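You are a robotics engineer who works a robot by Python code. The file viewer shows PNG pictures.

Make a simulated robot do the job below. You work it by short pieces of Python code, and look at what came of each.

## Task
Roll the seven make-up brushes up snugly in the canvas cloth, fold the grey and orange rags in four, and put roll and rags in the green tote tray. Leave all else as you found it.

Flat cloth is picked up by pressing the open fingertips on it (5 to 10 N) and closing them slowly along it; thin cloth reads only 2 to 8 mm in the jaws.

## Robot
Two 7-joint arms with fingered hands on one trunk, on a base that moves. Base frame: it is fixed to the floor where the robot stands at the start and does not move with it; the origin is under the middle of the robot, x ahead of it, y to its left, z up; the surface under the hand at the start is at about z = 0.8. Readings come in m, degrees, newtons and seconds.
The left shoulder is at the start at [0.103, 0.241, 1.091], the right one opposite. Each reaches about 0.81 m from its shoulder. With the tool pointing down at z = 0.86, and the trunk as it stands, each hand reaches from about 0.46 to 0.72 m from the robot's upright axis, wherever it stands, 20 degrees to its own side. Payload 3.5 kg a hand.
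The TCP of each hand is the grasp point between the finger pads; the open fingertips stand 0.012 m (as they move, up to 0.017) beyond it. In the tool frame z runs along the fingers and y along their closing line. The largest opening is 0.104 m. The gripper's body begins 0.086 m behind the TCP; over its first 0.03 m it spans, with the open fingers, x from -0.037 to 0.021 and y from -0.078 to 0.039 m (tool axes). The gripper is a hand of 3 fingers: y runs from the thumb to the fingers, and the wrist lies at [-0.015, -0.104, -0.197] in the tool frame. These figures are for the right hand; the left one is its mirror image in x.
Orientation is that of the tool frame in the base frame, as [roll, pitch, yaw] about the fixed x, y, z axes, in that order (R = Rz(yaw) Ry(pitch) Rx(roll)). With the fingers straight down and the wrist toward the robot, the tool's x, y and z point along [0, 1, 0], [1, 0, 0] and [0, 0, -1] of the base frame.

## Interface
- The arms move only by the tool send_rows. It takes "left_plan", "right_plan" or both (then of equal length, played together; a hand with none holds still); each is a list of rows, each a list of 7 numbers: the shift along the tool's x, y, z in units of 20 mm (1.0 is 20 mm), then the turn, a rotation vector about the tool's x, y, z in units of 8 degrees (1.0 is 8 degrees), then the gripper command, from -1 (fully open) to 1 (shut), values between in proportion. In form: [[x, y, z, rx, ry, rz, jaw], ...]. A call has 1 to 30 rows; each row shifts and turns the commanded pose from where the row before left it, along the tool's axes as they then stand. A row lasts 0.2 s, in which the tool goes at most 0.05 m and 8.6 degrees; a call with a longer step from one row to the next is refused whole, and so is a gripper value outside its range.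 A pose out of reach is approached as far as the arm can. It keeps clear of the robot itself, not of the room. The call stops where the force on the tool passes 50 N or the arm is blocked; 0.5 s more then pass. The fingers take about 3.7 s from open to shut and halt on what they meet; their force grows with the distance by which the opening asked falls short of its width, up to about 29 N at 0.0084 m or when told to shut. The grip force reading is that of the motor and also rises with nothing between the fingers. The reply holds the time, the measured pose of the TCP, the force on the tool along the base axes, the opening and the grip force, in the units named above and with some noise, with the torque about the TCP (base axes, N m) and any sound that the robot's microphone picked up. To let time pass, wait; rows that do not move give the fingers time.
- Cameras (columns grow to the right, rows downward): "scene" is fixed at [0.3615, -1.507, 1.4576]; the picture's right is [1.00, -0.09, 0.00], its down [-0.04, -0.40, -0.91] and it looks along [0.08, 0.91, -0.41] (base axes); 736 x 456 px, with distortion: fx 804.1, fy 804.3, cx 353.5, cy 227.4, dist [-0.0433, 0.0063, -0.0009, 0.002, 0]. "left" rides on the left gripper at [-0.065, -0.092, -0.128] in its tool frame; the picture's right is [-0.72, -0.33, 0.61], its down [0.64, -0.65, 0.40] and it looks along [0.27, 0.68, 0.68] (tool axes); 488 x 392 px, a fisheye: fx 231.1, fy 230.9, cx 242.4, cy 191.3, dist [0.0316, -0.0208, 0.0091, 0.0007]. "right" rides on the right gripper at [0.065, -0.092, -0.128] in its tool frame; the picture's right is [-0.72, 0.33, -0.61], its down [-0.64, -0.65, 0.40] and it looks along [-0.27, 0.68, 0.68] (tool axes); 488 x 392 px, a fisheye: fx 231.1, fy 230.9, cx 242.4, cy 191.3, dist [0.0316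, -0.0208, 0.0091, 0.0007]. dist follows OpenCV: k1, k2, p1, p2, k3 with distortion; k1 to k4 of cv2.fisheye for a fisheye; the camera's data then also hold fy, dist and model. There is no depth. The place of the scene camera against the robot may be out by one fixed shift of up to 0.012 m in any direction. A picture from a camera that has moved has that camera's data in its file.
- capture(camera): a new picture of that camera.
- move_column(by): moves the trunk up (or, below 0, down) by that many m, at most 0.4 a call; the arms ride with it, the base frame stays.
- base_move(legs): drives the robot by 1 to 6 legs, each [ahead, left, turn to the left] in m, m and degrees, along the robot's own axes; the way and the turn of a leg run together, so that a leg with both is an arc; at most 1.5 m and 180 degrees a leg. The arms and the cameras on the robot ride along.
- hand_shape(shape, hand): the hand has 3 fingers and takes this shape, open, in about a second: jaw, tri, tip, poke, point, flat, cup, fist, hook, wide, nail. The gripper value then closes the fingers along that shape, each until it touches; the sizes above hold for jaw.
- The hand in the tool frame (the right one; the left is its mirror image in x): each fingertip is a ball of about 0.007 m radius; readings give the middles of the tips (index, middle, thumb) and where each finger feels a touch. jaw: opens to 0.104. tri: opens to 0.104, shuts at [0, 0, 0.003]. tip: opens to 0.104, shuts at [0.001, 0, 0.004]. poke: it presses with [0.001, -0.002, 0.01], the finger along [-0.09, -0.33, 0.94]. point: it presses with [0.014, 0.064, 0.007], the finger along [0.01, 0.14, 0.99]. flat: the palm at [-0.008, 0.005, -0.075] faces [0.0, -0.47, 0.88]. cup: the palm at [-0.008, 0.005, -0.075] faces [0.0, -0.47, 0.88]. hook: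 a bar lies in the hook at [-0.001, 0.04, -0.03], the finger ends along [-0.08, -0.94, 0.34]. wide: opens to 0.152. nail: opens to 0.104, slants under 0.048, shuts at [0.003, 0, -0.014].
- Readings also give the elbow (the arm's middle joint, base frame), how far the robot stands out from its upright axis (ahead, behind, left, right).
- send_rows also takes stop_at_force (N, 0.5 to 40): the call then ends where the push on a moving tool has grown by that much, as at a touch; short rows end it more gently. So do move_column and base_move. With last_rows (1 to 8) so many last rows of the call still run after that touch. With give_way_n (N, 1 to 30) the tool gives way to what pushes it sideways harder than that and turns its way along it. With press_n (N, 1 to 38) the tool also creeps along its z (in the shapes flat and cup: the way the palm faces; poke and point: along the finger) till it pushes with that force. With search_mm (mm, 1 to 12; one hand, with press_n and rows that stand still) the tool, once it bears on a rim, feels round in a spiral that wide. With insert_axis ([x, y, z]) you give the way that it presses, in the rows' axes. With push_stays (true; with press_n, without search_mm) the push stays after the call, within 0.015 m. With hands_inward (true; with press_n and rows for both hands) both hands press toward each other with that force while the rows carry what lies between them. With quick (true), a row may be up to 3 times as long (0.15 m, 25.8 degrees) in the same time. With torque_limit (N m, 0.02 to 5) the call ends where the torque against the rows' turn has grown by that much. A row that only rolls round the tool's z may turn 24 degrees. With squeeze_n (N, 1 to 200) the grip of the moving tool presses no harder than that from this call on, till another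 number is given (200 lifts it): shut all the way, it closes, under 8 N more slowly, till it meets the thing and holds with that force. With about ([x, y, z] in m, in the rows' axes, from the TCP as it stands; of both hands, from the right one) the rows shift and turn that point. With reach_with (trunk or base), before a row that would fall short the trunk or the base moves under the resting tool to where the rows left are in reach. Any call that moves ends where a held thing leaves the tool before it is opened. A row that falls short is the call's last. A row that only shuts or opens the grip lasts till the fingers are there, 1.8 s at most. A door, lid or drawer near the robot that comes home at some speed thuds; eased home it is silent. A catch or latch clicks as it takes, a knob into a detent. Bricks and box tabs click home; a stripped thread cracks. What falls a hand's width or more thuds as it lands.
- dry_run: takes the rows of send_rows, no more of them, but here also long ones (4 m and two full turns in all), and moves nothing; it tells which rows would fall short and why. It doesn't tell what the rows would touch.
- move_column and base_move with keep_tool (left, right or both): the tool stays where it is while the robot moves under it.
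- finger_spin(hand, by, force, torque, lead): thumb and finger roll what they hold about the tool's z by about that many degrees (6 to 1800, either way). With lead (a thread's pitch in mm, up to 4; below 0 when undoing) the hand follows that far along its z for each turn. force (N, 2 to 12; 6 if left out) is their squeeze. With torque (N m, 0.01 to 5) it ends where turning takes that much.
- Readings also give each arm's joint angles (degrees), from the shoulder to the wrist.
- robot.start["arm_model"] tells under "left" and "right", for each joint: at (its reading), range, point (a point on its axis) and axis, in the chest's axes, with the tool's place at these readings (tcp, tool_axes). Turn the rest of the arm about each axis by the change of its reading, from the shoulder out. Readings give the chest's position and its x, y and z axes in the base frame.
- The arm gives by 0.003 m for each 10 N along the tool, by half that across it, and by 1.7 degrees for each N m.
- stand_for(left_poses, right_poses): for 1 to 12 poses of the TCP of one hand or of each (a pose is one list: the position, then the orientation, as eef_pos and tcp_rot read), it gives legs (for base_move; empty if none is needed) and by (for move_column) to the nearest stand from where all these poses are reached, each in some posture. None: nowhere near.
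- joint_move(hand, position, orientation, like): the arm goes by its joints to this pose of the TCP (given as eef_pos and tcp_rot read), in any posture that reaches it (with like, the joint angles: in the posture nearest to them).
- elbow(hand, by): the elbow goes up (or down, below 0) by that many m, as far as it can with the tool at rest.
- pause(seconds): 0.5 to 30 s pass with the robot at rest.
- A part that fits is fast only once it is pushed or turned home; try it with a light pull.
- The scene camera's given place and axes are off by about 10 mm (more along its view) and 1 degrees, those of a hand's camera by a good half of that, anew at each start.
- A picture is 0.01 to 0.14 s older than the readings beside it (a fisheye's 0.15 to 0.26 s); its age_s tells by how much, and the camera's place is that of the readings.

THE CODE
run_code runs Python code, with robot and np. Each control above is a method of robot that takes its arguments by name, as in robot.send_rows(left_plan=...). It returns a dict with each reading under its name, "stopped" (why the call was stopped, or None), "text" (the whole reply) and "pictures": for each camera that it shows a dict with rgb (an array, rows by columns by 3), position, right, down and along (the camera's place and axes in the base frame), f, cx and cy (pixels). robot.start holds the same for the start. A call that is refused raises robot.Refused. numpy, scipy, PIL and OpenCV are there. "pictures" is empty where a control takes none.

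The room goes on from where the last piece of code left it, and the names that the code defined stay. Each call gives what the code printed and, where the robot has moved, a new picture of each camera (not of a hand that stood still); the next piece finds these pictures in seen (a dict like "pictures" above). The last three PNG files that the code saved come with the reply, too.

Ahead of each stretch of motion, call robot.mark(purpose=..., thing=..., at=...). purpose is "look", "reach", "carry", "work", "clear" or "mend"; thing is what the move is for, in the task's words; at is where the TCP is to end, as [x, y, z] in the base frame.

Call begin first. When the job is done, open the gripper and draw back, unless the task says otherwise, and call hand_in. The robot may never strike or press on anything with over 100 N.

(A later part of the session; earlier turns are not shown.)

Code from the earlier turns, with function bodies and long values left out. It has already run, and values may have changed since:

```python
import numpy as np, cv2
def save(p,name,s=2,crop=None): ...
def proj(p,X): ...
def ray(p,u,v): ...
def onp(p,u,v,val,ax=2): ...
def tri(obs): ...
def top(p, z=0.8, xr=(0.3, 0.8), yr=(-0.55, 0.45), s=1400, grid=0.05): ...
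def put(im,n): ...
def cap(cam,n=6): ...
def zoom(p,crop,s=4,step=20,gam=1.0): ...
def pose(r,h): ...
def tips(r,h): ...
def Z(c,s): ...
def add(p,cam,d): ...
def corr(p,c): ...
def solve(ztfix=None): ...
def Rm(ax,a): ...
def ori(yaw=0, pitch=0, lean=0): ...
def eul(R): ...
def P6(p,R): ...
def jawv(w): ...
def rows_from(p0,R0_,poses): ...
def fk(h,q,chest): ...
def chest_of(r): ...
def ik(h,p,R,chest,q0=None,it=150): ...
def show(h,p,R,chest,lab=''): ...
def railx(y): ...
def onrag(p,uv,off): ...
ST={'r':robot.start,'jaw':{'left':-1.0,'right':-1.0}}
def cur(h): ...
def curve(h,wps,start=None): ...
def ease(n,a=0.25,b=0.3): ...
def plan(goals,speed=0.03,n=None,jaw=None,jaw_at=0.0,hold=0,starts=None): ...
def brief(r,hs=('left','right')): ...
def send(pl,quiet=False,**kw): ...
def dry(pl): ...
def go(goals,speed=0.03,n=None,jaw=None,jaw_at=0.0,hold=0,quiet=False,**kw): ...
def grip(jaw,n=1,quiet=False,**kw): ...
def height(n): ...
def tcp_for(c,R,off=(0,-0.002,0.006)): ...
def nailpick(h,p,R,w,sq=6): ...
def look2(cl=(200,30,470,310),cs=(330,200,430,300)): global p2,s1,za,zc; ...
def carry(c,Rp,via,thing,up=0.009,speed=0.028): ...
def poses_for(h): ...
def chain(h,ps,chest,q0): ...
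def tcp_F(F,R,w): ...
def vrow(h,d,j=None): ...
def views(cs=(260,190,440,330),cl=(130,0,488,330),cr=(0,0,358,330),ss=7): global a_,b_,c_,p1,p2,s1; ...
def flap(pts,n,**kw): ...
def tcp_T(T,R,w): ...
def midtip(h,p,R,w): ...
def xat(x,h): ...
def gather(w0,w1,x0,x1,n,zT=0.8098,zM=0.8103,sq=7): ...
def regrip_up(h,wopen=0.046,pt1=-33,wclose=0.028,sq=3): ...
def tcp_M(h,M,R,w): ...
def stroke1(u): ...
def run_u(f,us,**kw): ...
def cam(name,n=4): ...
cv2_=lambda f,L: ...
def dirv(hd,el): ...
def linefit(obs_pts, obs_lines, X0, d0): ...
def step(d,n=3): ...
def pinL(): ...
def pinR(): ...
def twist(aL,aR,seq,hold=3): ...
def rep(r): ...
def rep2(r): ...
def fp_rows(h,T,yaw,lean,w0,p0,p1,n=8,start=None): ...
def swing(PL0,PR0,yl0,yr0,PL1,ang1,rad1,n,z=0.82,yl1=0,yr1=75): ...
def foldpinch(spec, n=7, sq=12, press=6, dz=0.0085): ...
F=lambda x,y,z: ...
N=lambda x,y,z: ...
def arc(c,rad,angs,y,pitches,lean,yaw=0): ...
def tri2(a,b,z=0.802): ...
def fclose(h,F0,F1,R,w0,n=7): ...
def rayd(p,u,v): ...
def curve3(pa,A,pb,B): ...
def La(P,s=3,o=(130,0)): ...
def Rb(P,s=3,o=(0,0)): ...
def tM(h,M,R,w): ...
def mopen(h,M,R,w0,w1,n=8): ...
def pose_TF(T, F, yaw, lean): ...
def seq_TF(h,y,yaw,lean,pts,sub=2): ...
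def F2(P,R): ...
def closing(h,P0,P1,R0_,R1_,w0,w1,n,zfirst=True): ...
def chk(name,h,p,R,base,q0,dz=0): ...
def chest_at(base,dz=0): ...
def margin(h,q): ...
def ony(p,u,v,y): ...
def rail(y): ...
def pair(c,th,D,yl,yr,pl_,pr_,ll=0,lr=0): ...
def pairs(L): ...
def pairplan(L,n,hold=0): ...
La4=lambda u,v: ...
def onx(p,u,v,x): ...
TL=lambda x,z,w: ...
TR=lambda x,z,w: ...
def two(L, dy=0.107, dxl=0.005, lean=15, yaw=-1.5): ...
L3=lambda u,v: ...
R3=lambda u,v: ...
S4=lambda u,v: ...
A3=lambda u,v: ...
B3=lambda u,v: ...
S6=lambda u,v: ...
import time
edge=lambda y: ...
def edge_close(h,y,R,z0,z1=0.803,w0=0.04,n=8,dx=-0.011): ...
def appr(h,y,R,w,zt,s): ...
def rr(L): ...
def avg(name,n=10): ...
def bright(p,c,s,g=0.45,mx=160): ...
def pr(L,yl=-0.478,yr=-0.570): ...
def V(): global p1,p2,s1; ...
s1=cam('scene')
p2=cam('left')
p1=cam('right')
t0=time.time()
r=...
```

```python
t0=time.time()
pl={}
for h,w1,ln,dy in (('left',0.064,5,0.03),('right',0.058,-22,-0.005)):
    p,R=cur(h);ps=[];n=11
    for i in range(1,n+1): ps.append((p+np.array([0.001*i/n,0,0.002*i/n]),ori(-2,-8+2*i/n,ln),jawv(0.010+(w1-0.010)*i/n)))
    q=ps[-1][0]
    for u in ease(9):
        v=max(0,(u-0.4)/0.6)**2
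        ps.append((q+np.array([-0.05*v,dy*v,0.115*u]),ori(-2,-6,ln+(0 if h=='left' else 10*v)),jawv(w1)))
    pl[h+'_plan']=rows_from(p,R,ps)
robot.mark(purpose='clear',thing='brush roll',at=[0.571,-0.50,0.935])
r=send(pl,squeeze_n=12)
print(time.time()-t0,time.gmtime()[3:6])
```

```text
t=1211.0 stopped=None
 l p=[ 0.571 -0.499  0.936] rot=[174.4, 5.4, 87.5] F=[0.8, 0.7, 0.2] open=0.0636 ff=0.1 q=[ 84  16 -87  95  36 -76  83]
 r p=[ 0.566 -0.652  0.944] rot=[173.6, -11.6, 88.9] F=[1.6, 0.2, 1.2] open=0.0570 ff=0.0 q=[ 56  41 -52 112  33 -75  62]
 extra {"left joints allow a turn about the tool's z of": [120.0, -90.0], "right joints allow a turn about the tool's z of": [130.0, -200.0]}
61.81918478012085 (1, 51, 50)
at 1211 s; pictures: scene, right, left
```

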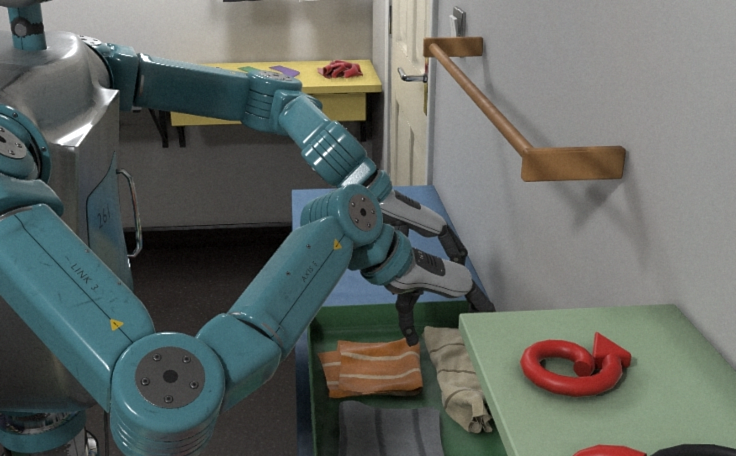

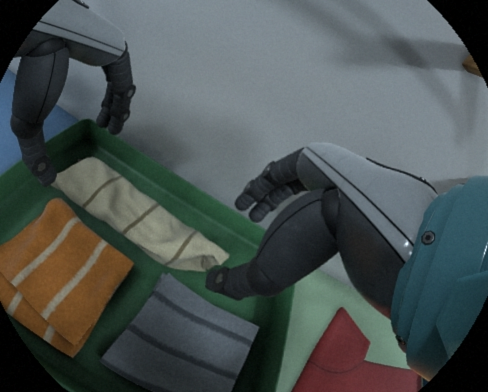

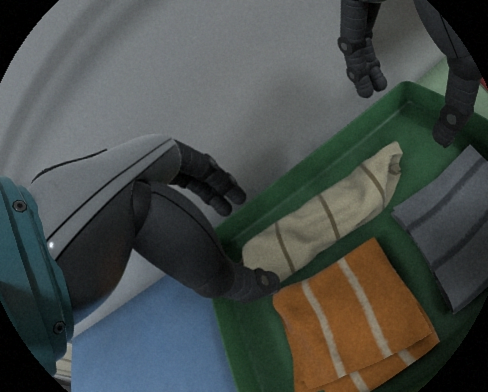

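```python
t0=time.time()
s1=cam('scene');p2=cam('left');p1=cam('right')
put(zoom(p1,(0,130,300,392),4,gam=0.65),'a.png');put(zoom(p2,(220,110,488,392),4,gam=0.65),'b.png');put(zoom(s1,(400,310,510,450),8,gam=0.7),'c.png')
print(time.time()-t0,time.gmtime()[3:6])
```

```text
8.467561483383179 (1, 52, 9)
at 1211 s; pictures: a.png, b.png, c.png
```

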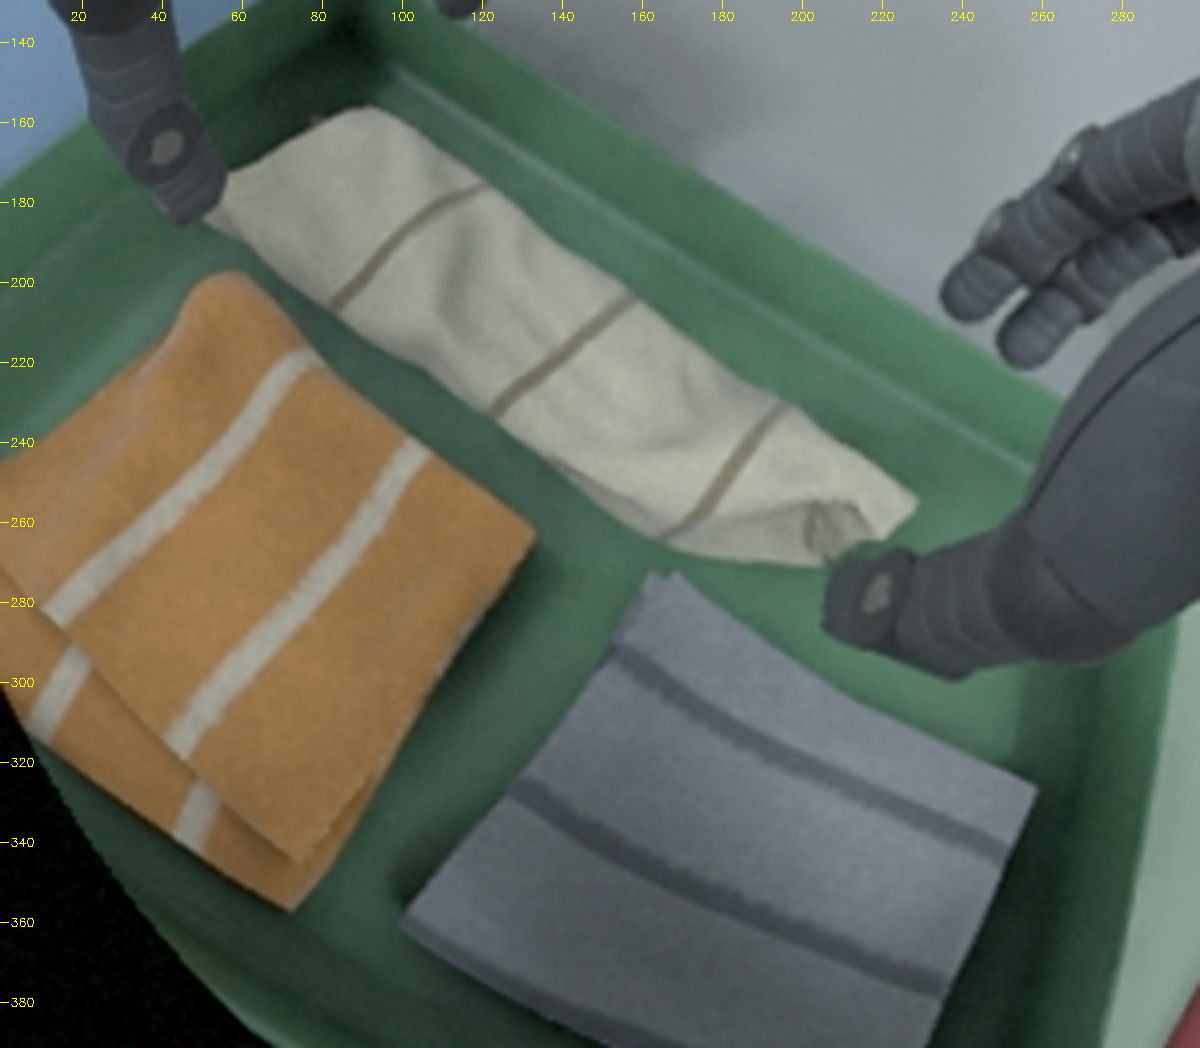

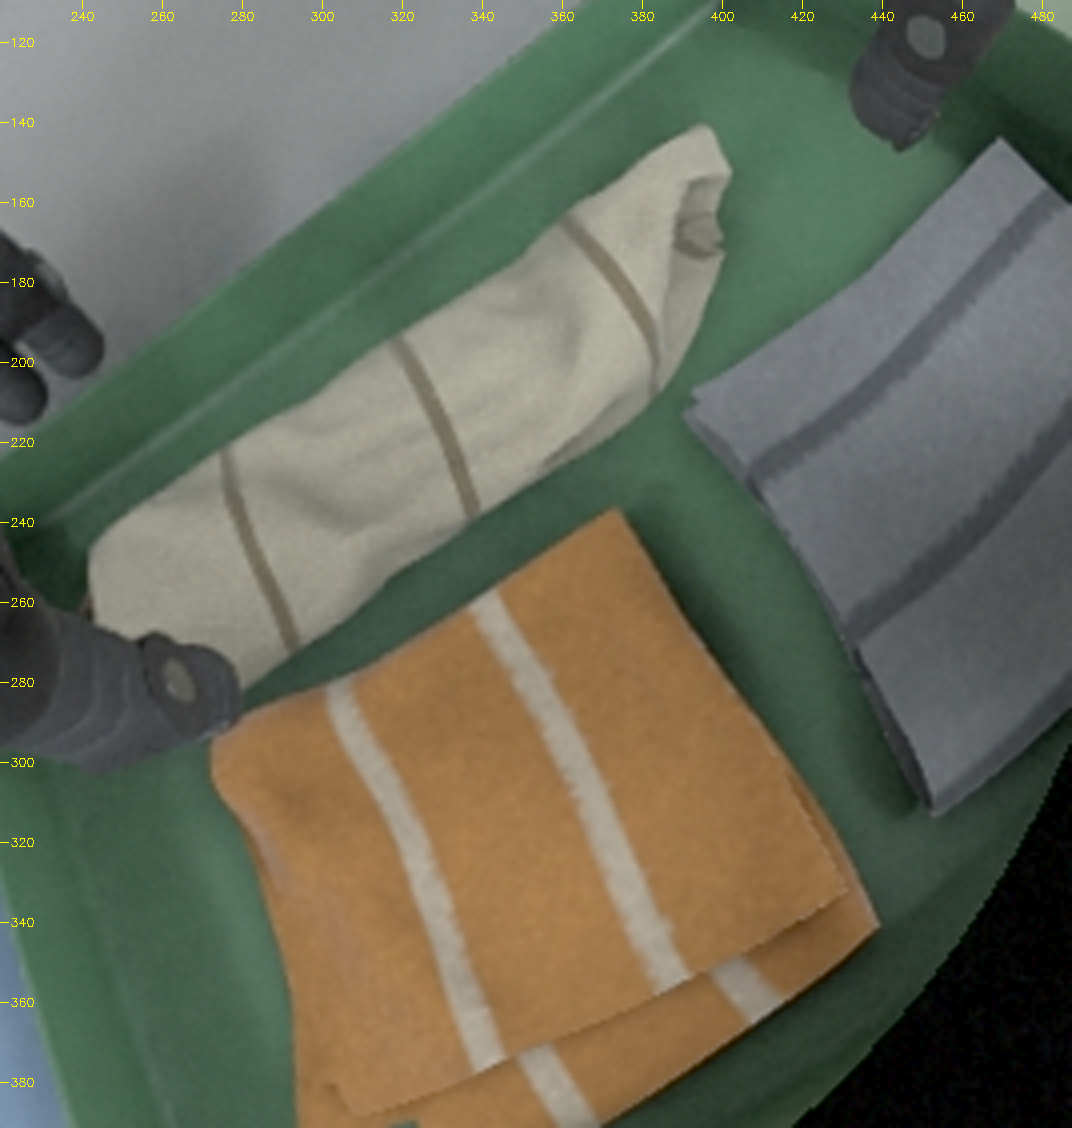

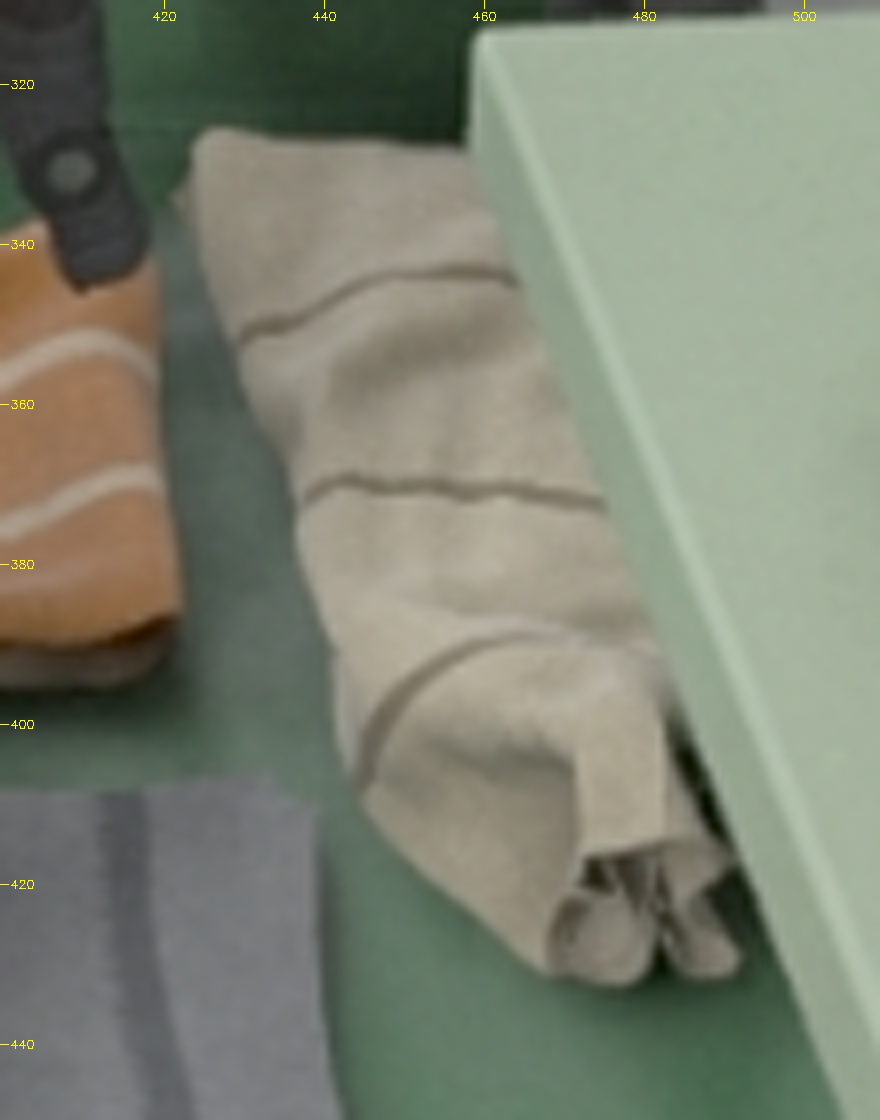

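```python
t0=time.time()
c=tri([(p2,439,341),(p1,73,357)])[0];off=np.clip(c[:2]-np.array([0.431,-0.576]),-0.005,0.005);print(c,off)
RT=ori(-1.5,-13,3);T=np.array([0.4365+off[0],-0.474+off[1],0.8135])
PT=T-RT@np.array([0,-0.06,0.002])
g={'left':[(PT+[0.012,0,0.06],RT),(PT+[0.001,0,0.025],RT),(PT,RT)],'right':[(np.array([0.47,-0.67,0.97]),ori(-2,-15,-8))]}
pl=plan(g,speed=0.022,jaw={'left':-1.0})
robot.mark(purpose='mend',thing='orange rag',at=[float(v) for v in PT+[0.007,0.024,0]])
r=send(pl,squeeze_n=12)
print(tips(r,'left'),r.get('left_touch'))
if not r['stopped']:
    p,R=cur('left')
    ps=[(p,R,-1.0)]*2+[(p+np.array([0.007,0.024,0])*u,R,-1.0) for u in ease(6)]
    r=send({'left_plan':rows_from(p,R,ps)},press_n=2.5)
    print(tips(r,'left'),r.get('left_touch'))
    p,R=cur('left')
    r=send(plan({'left':[(p+[0.002,0,0.05],R),(np.array([0.49,-0.47,0.95]),ori(-2,-10,5))]},speed=0.028))
s1=cam('scene');p2=cam('left');p1=cam('right')
put(zoom(p1,(0,60,300,392),3,gam=0.65),'a.png');put(zoom(p2,(200,100,488,392),4,gam=0.65),'b.png');put(zoom(s1,(300,300,510,456),5,gam=0.7),'c.png')
print(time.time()-t0,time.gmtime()[3:6])
```

```text
[ 0.43  -0.576  0.805] [-0.001  0.   ]
t=1213.3 stopped=None
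 l p=[ 0.494 -0.474  0.829] rot=[167.0, 2.5, 87.6] F=[0.4, 1.4, 0.6] open=0.0973 ff=0.0 q=[  72   20 -102  108    9  -82  101]
 r p=[ 0.47  -0.67   0.971] rot=[165.2, -7.8, 90.3] F=[1.5, 0.2, 1.7] open=0.0570 ff=0.1 q=[ 48  53 -51 140  21 -84  72]
 extra {"left joints allow a turn about the tool's z of": [240.0, -100.0], "right joints allow a turn about the tool's z of": [30.0, -250.0]}
[[ 0.549 -0.481  0.84 ]
 [ 0.553 -0.465  0.838]
 [ 0.435 -0.473  0.816]] None
t=1215.5 stopped=None
 l p=[ 0.501 -0.45   0.827] rot=[167.1, 2.5, 87.6] F=[0.4, 1.2, 1.5] open=0.0940 ff=0.1 q=[  72   24 -101  109    9  -79  100]
 extra {"left joints allow a turn about the tool's z of": [360.0, -100.0]}
[[ 0.556 -0.458  0.838]
 [ 0.56  -0.441  0.836]
 [ 0.443 -0.449  0.813]] None
t=1217.1 stopped=None
 l p=[ 0.489 -0.47   0.95 ] rot=[169.7, 5.0, 87.4] F=[0.7, 1.6, 0.4] open=0.0969 ff=0.0 q=[ 82  24 -90 120  27 -90  94]
 extra {"left joints allow a turn about the tool's z of": [70.0, -90.0]}
32.90228009223938 (1, 53, 23)
at 1218 s; pictures: scene, right, left, a.png, b.png, c.png
```

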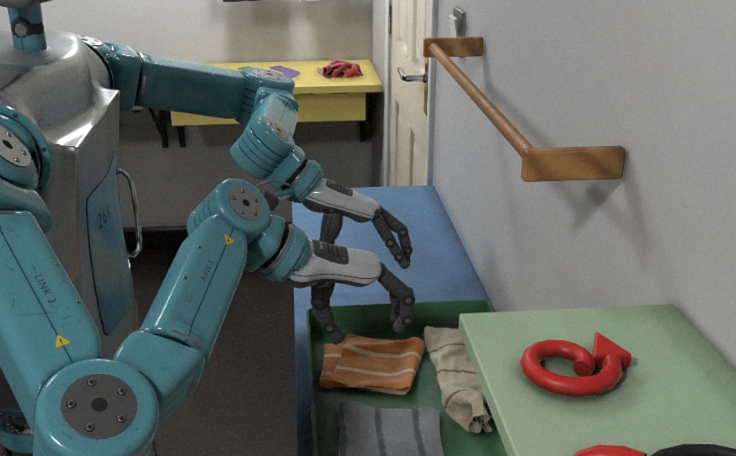

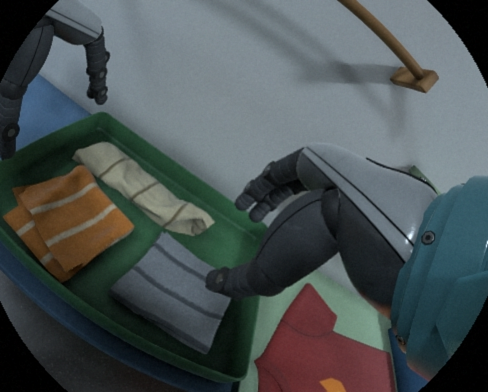

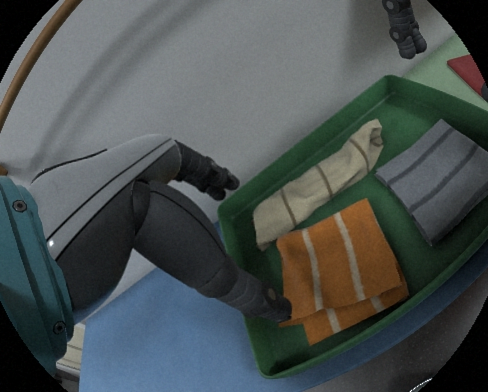

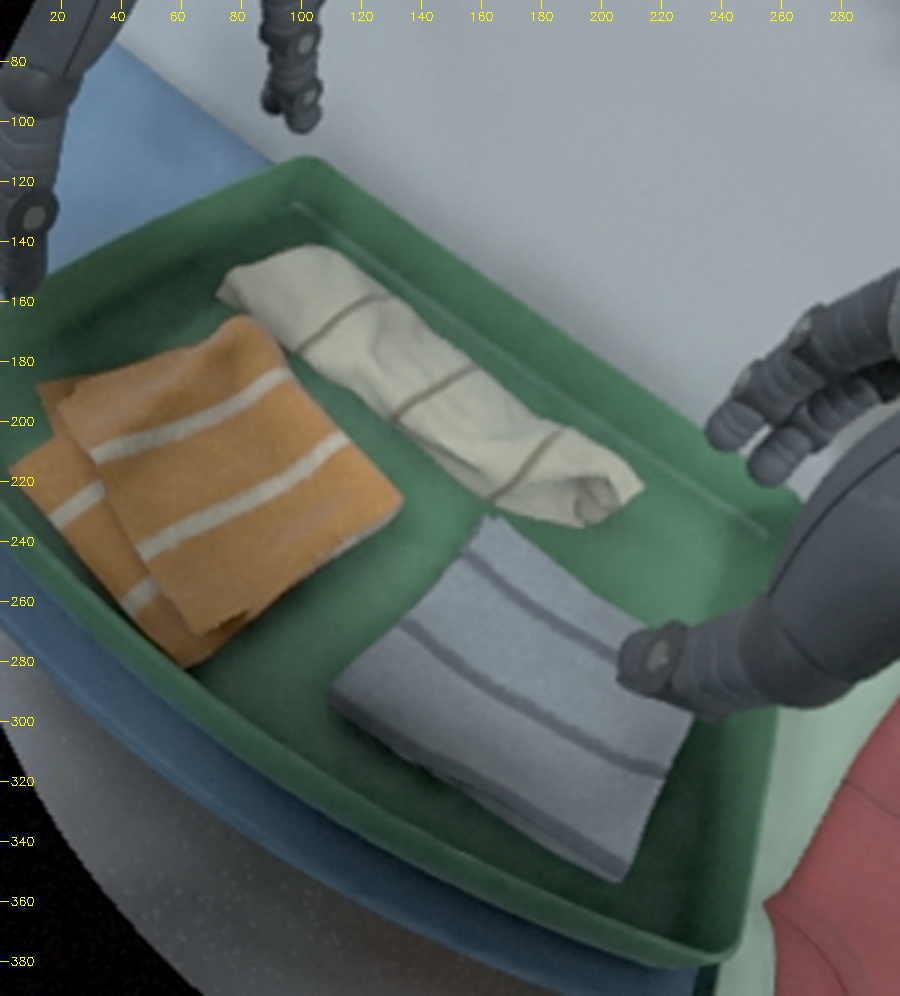

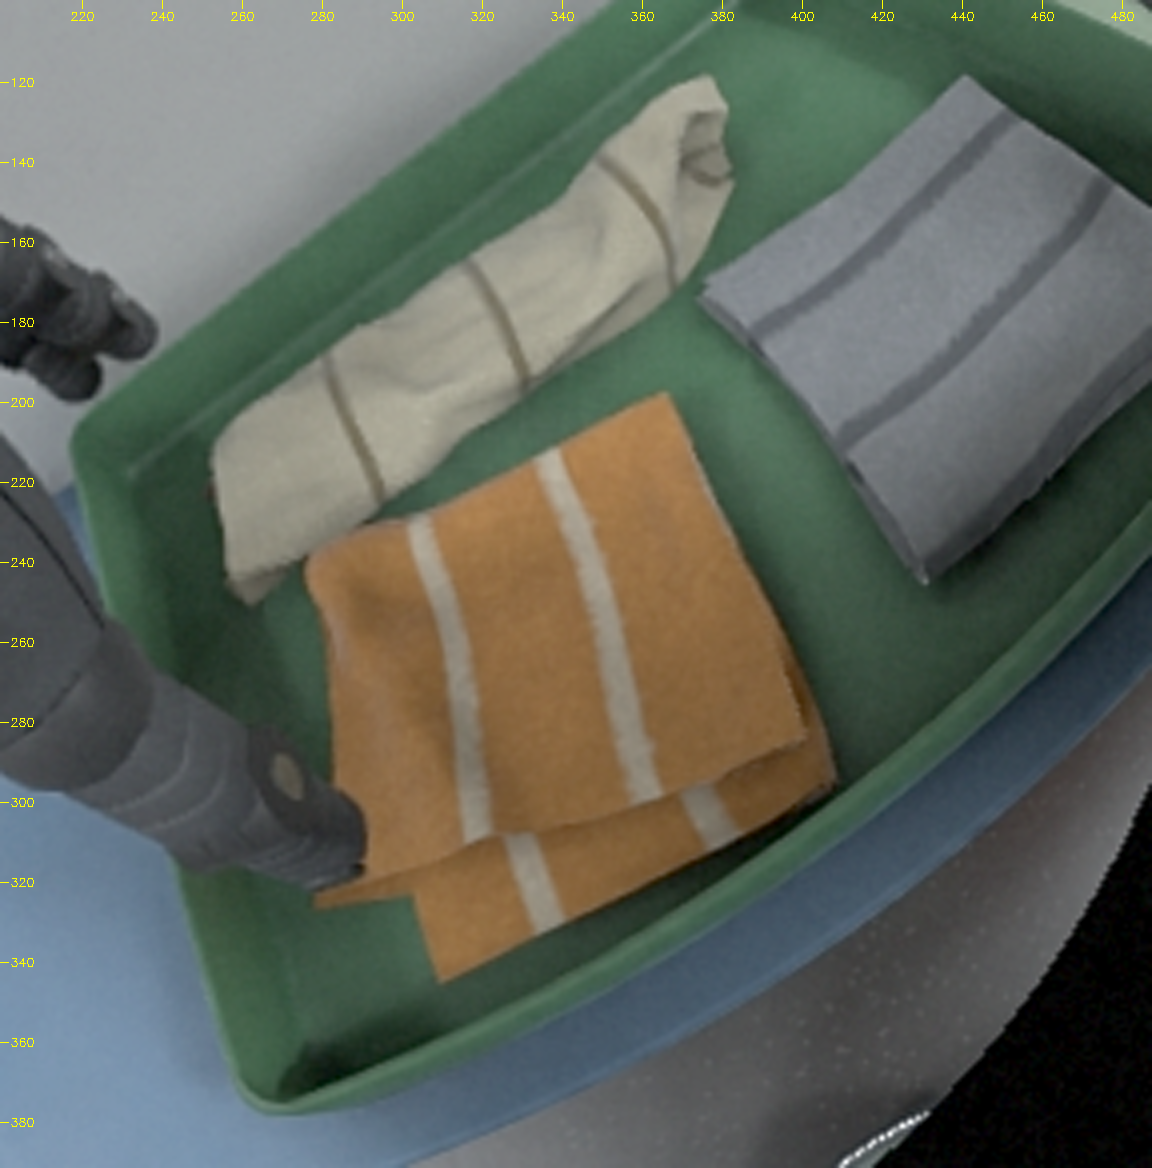

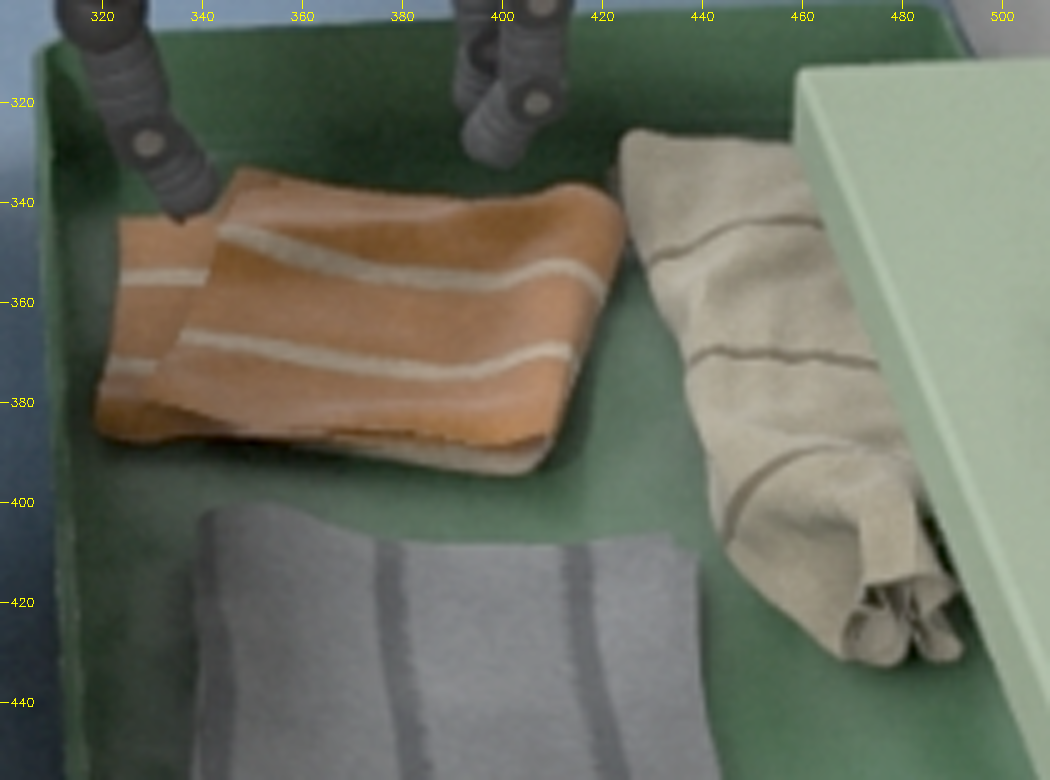

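```python
for n_,obs in [('o 4L',[(p2,278,326),(p1,12,188)]),('o 3L',[(p2,310,345),(p1,3,216)]),('o near R',[(p2,408,296),(p1,62,282)]),('o crease R',[(p2,366,198),(p1,134,226)]),('o crease L',[(p2,277,239),(p1,80,165)]),
 ('roll L',[(p2,261,250),(p1,72,157)]),('roll R',[(p2,377,118),(p1,214,222)]),('roll s2 near',[(p2,332,196),(p1,130,200)]),('roll s2 far',[(p2,316,163),(p1,159,182)]),('grey crease L',[(p2,431,245),(p1,109,292)]),('grey far L',[(p2,374,173),(p1,161,232)])]:
    print(n_,tri(obs)[0])
print('tray rim',[np.round(onp(s1,u,v,0.844),3) for u,v in [(307.5,309),(486,300)]])
put(zoom(s1,(0,0,736,456),2,gam=0.85),'a.png')
print(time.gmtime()[3:6])
```

```text
o 4L [ 0.474 -0.406  0.804]
o 3L [ 0.433 -0.434  0.807]
o near R [ 0.421 -0.549  0.802]
o crease R [ 0.542 -0.584  0.819]
o crease L [ 0.569 -0.46   0.828]
roll L [ 0.589 -0.425  0.807]
roll R [ 0.62  -0.684  0.84 ]
roll s2 near [ 0.582 -0.554  0.816]
roll s2 far [ 0.65  -0.571  0.821]
grey crease L [ 0.446 -0.603  0.805]
grey far L [ 0.571 -0.621  0.808]
tray rim [array([ 0.408, -0.392,  0.844]), array([ 0.693, -0.395,  0.844])]
(1, 53, 47)
at 1218 s; pictures: a.png
```

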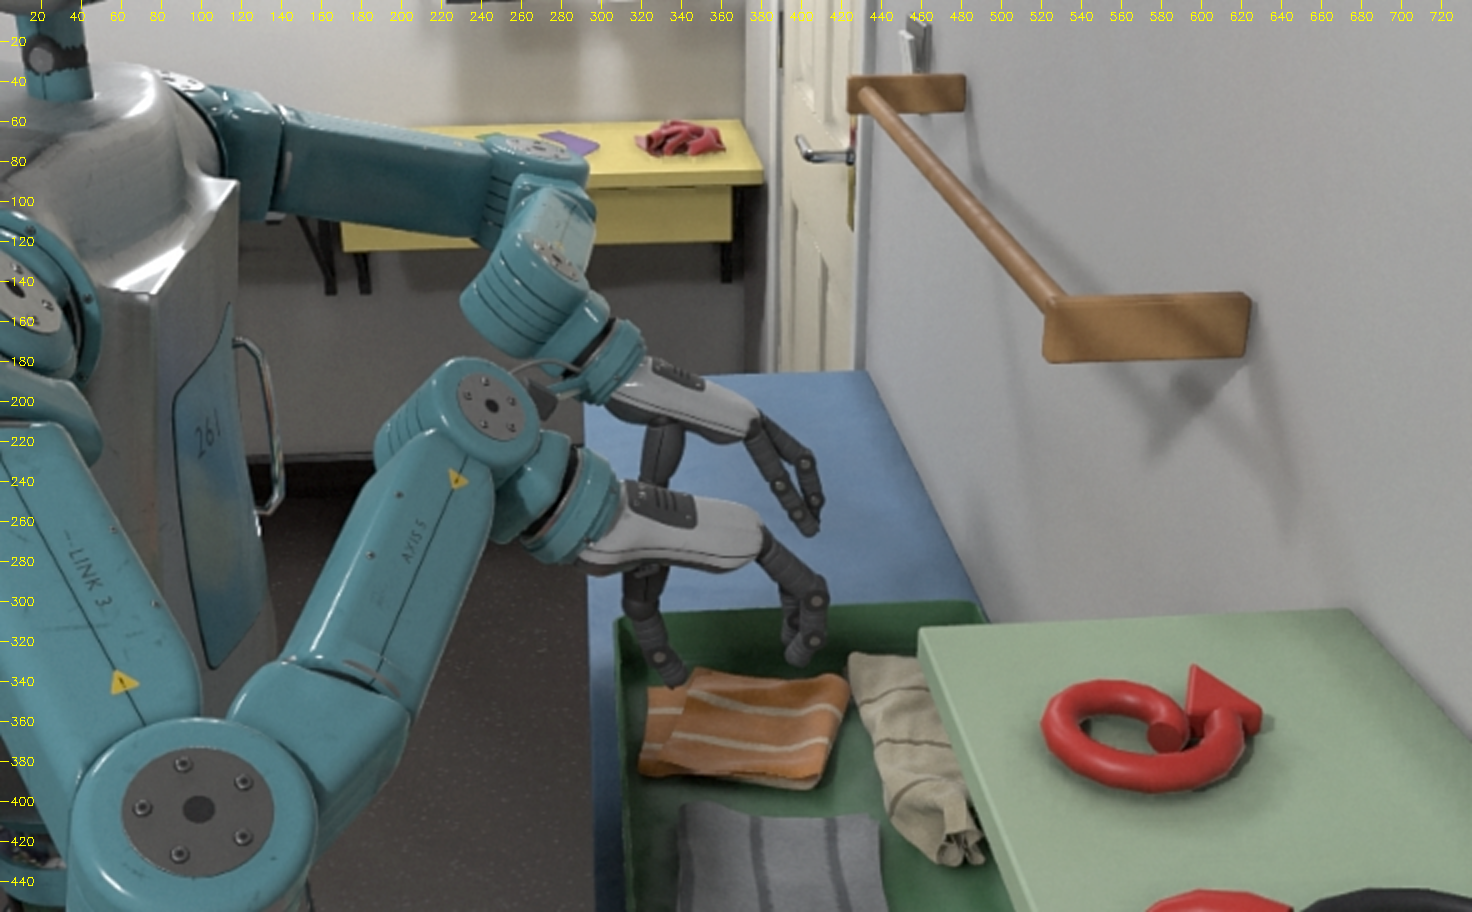

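Request:
hand_in()

```text
Handed in.
```

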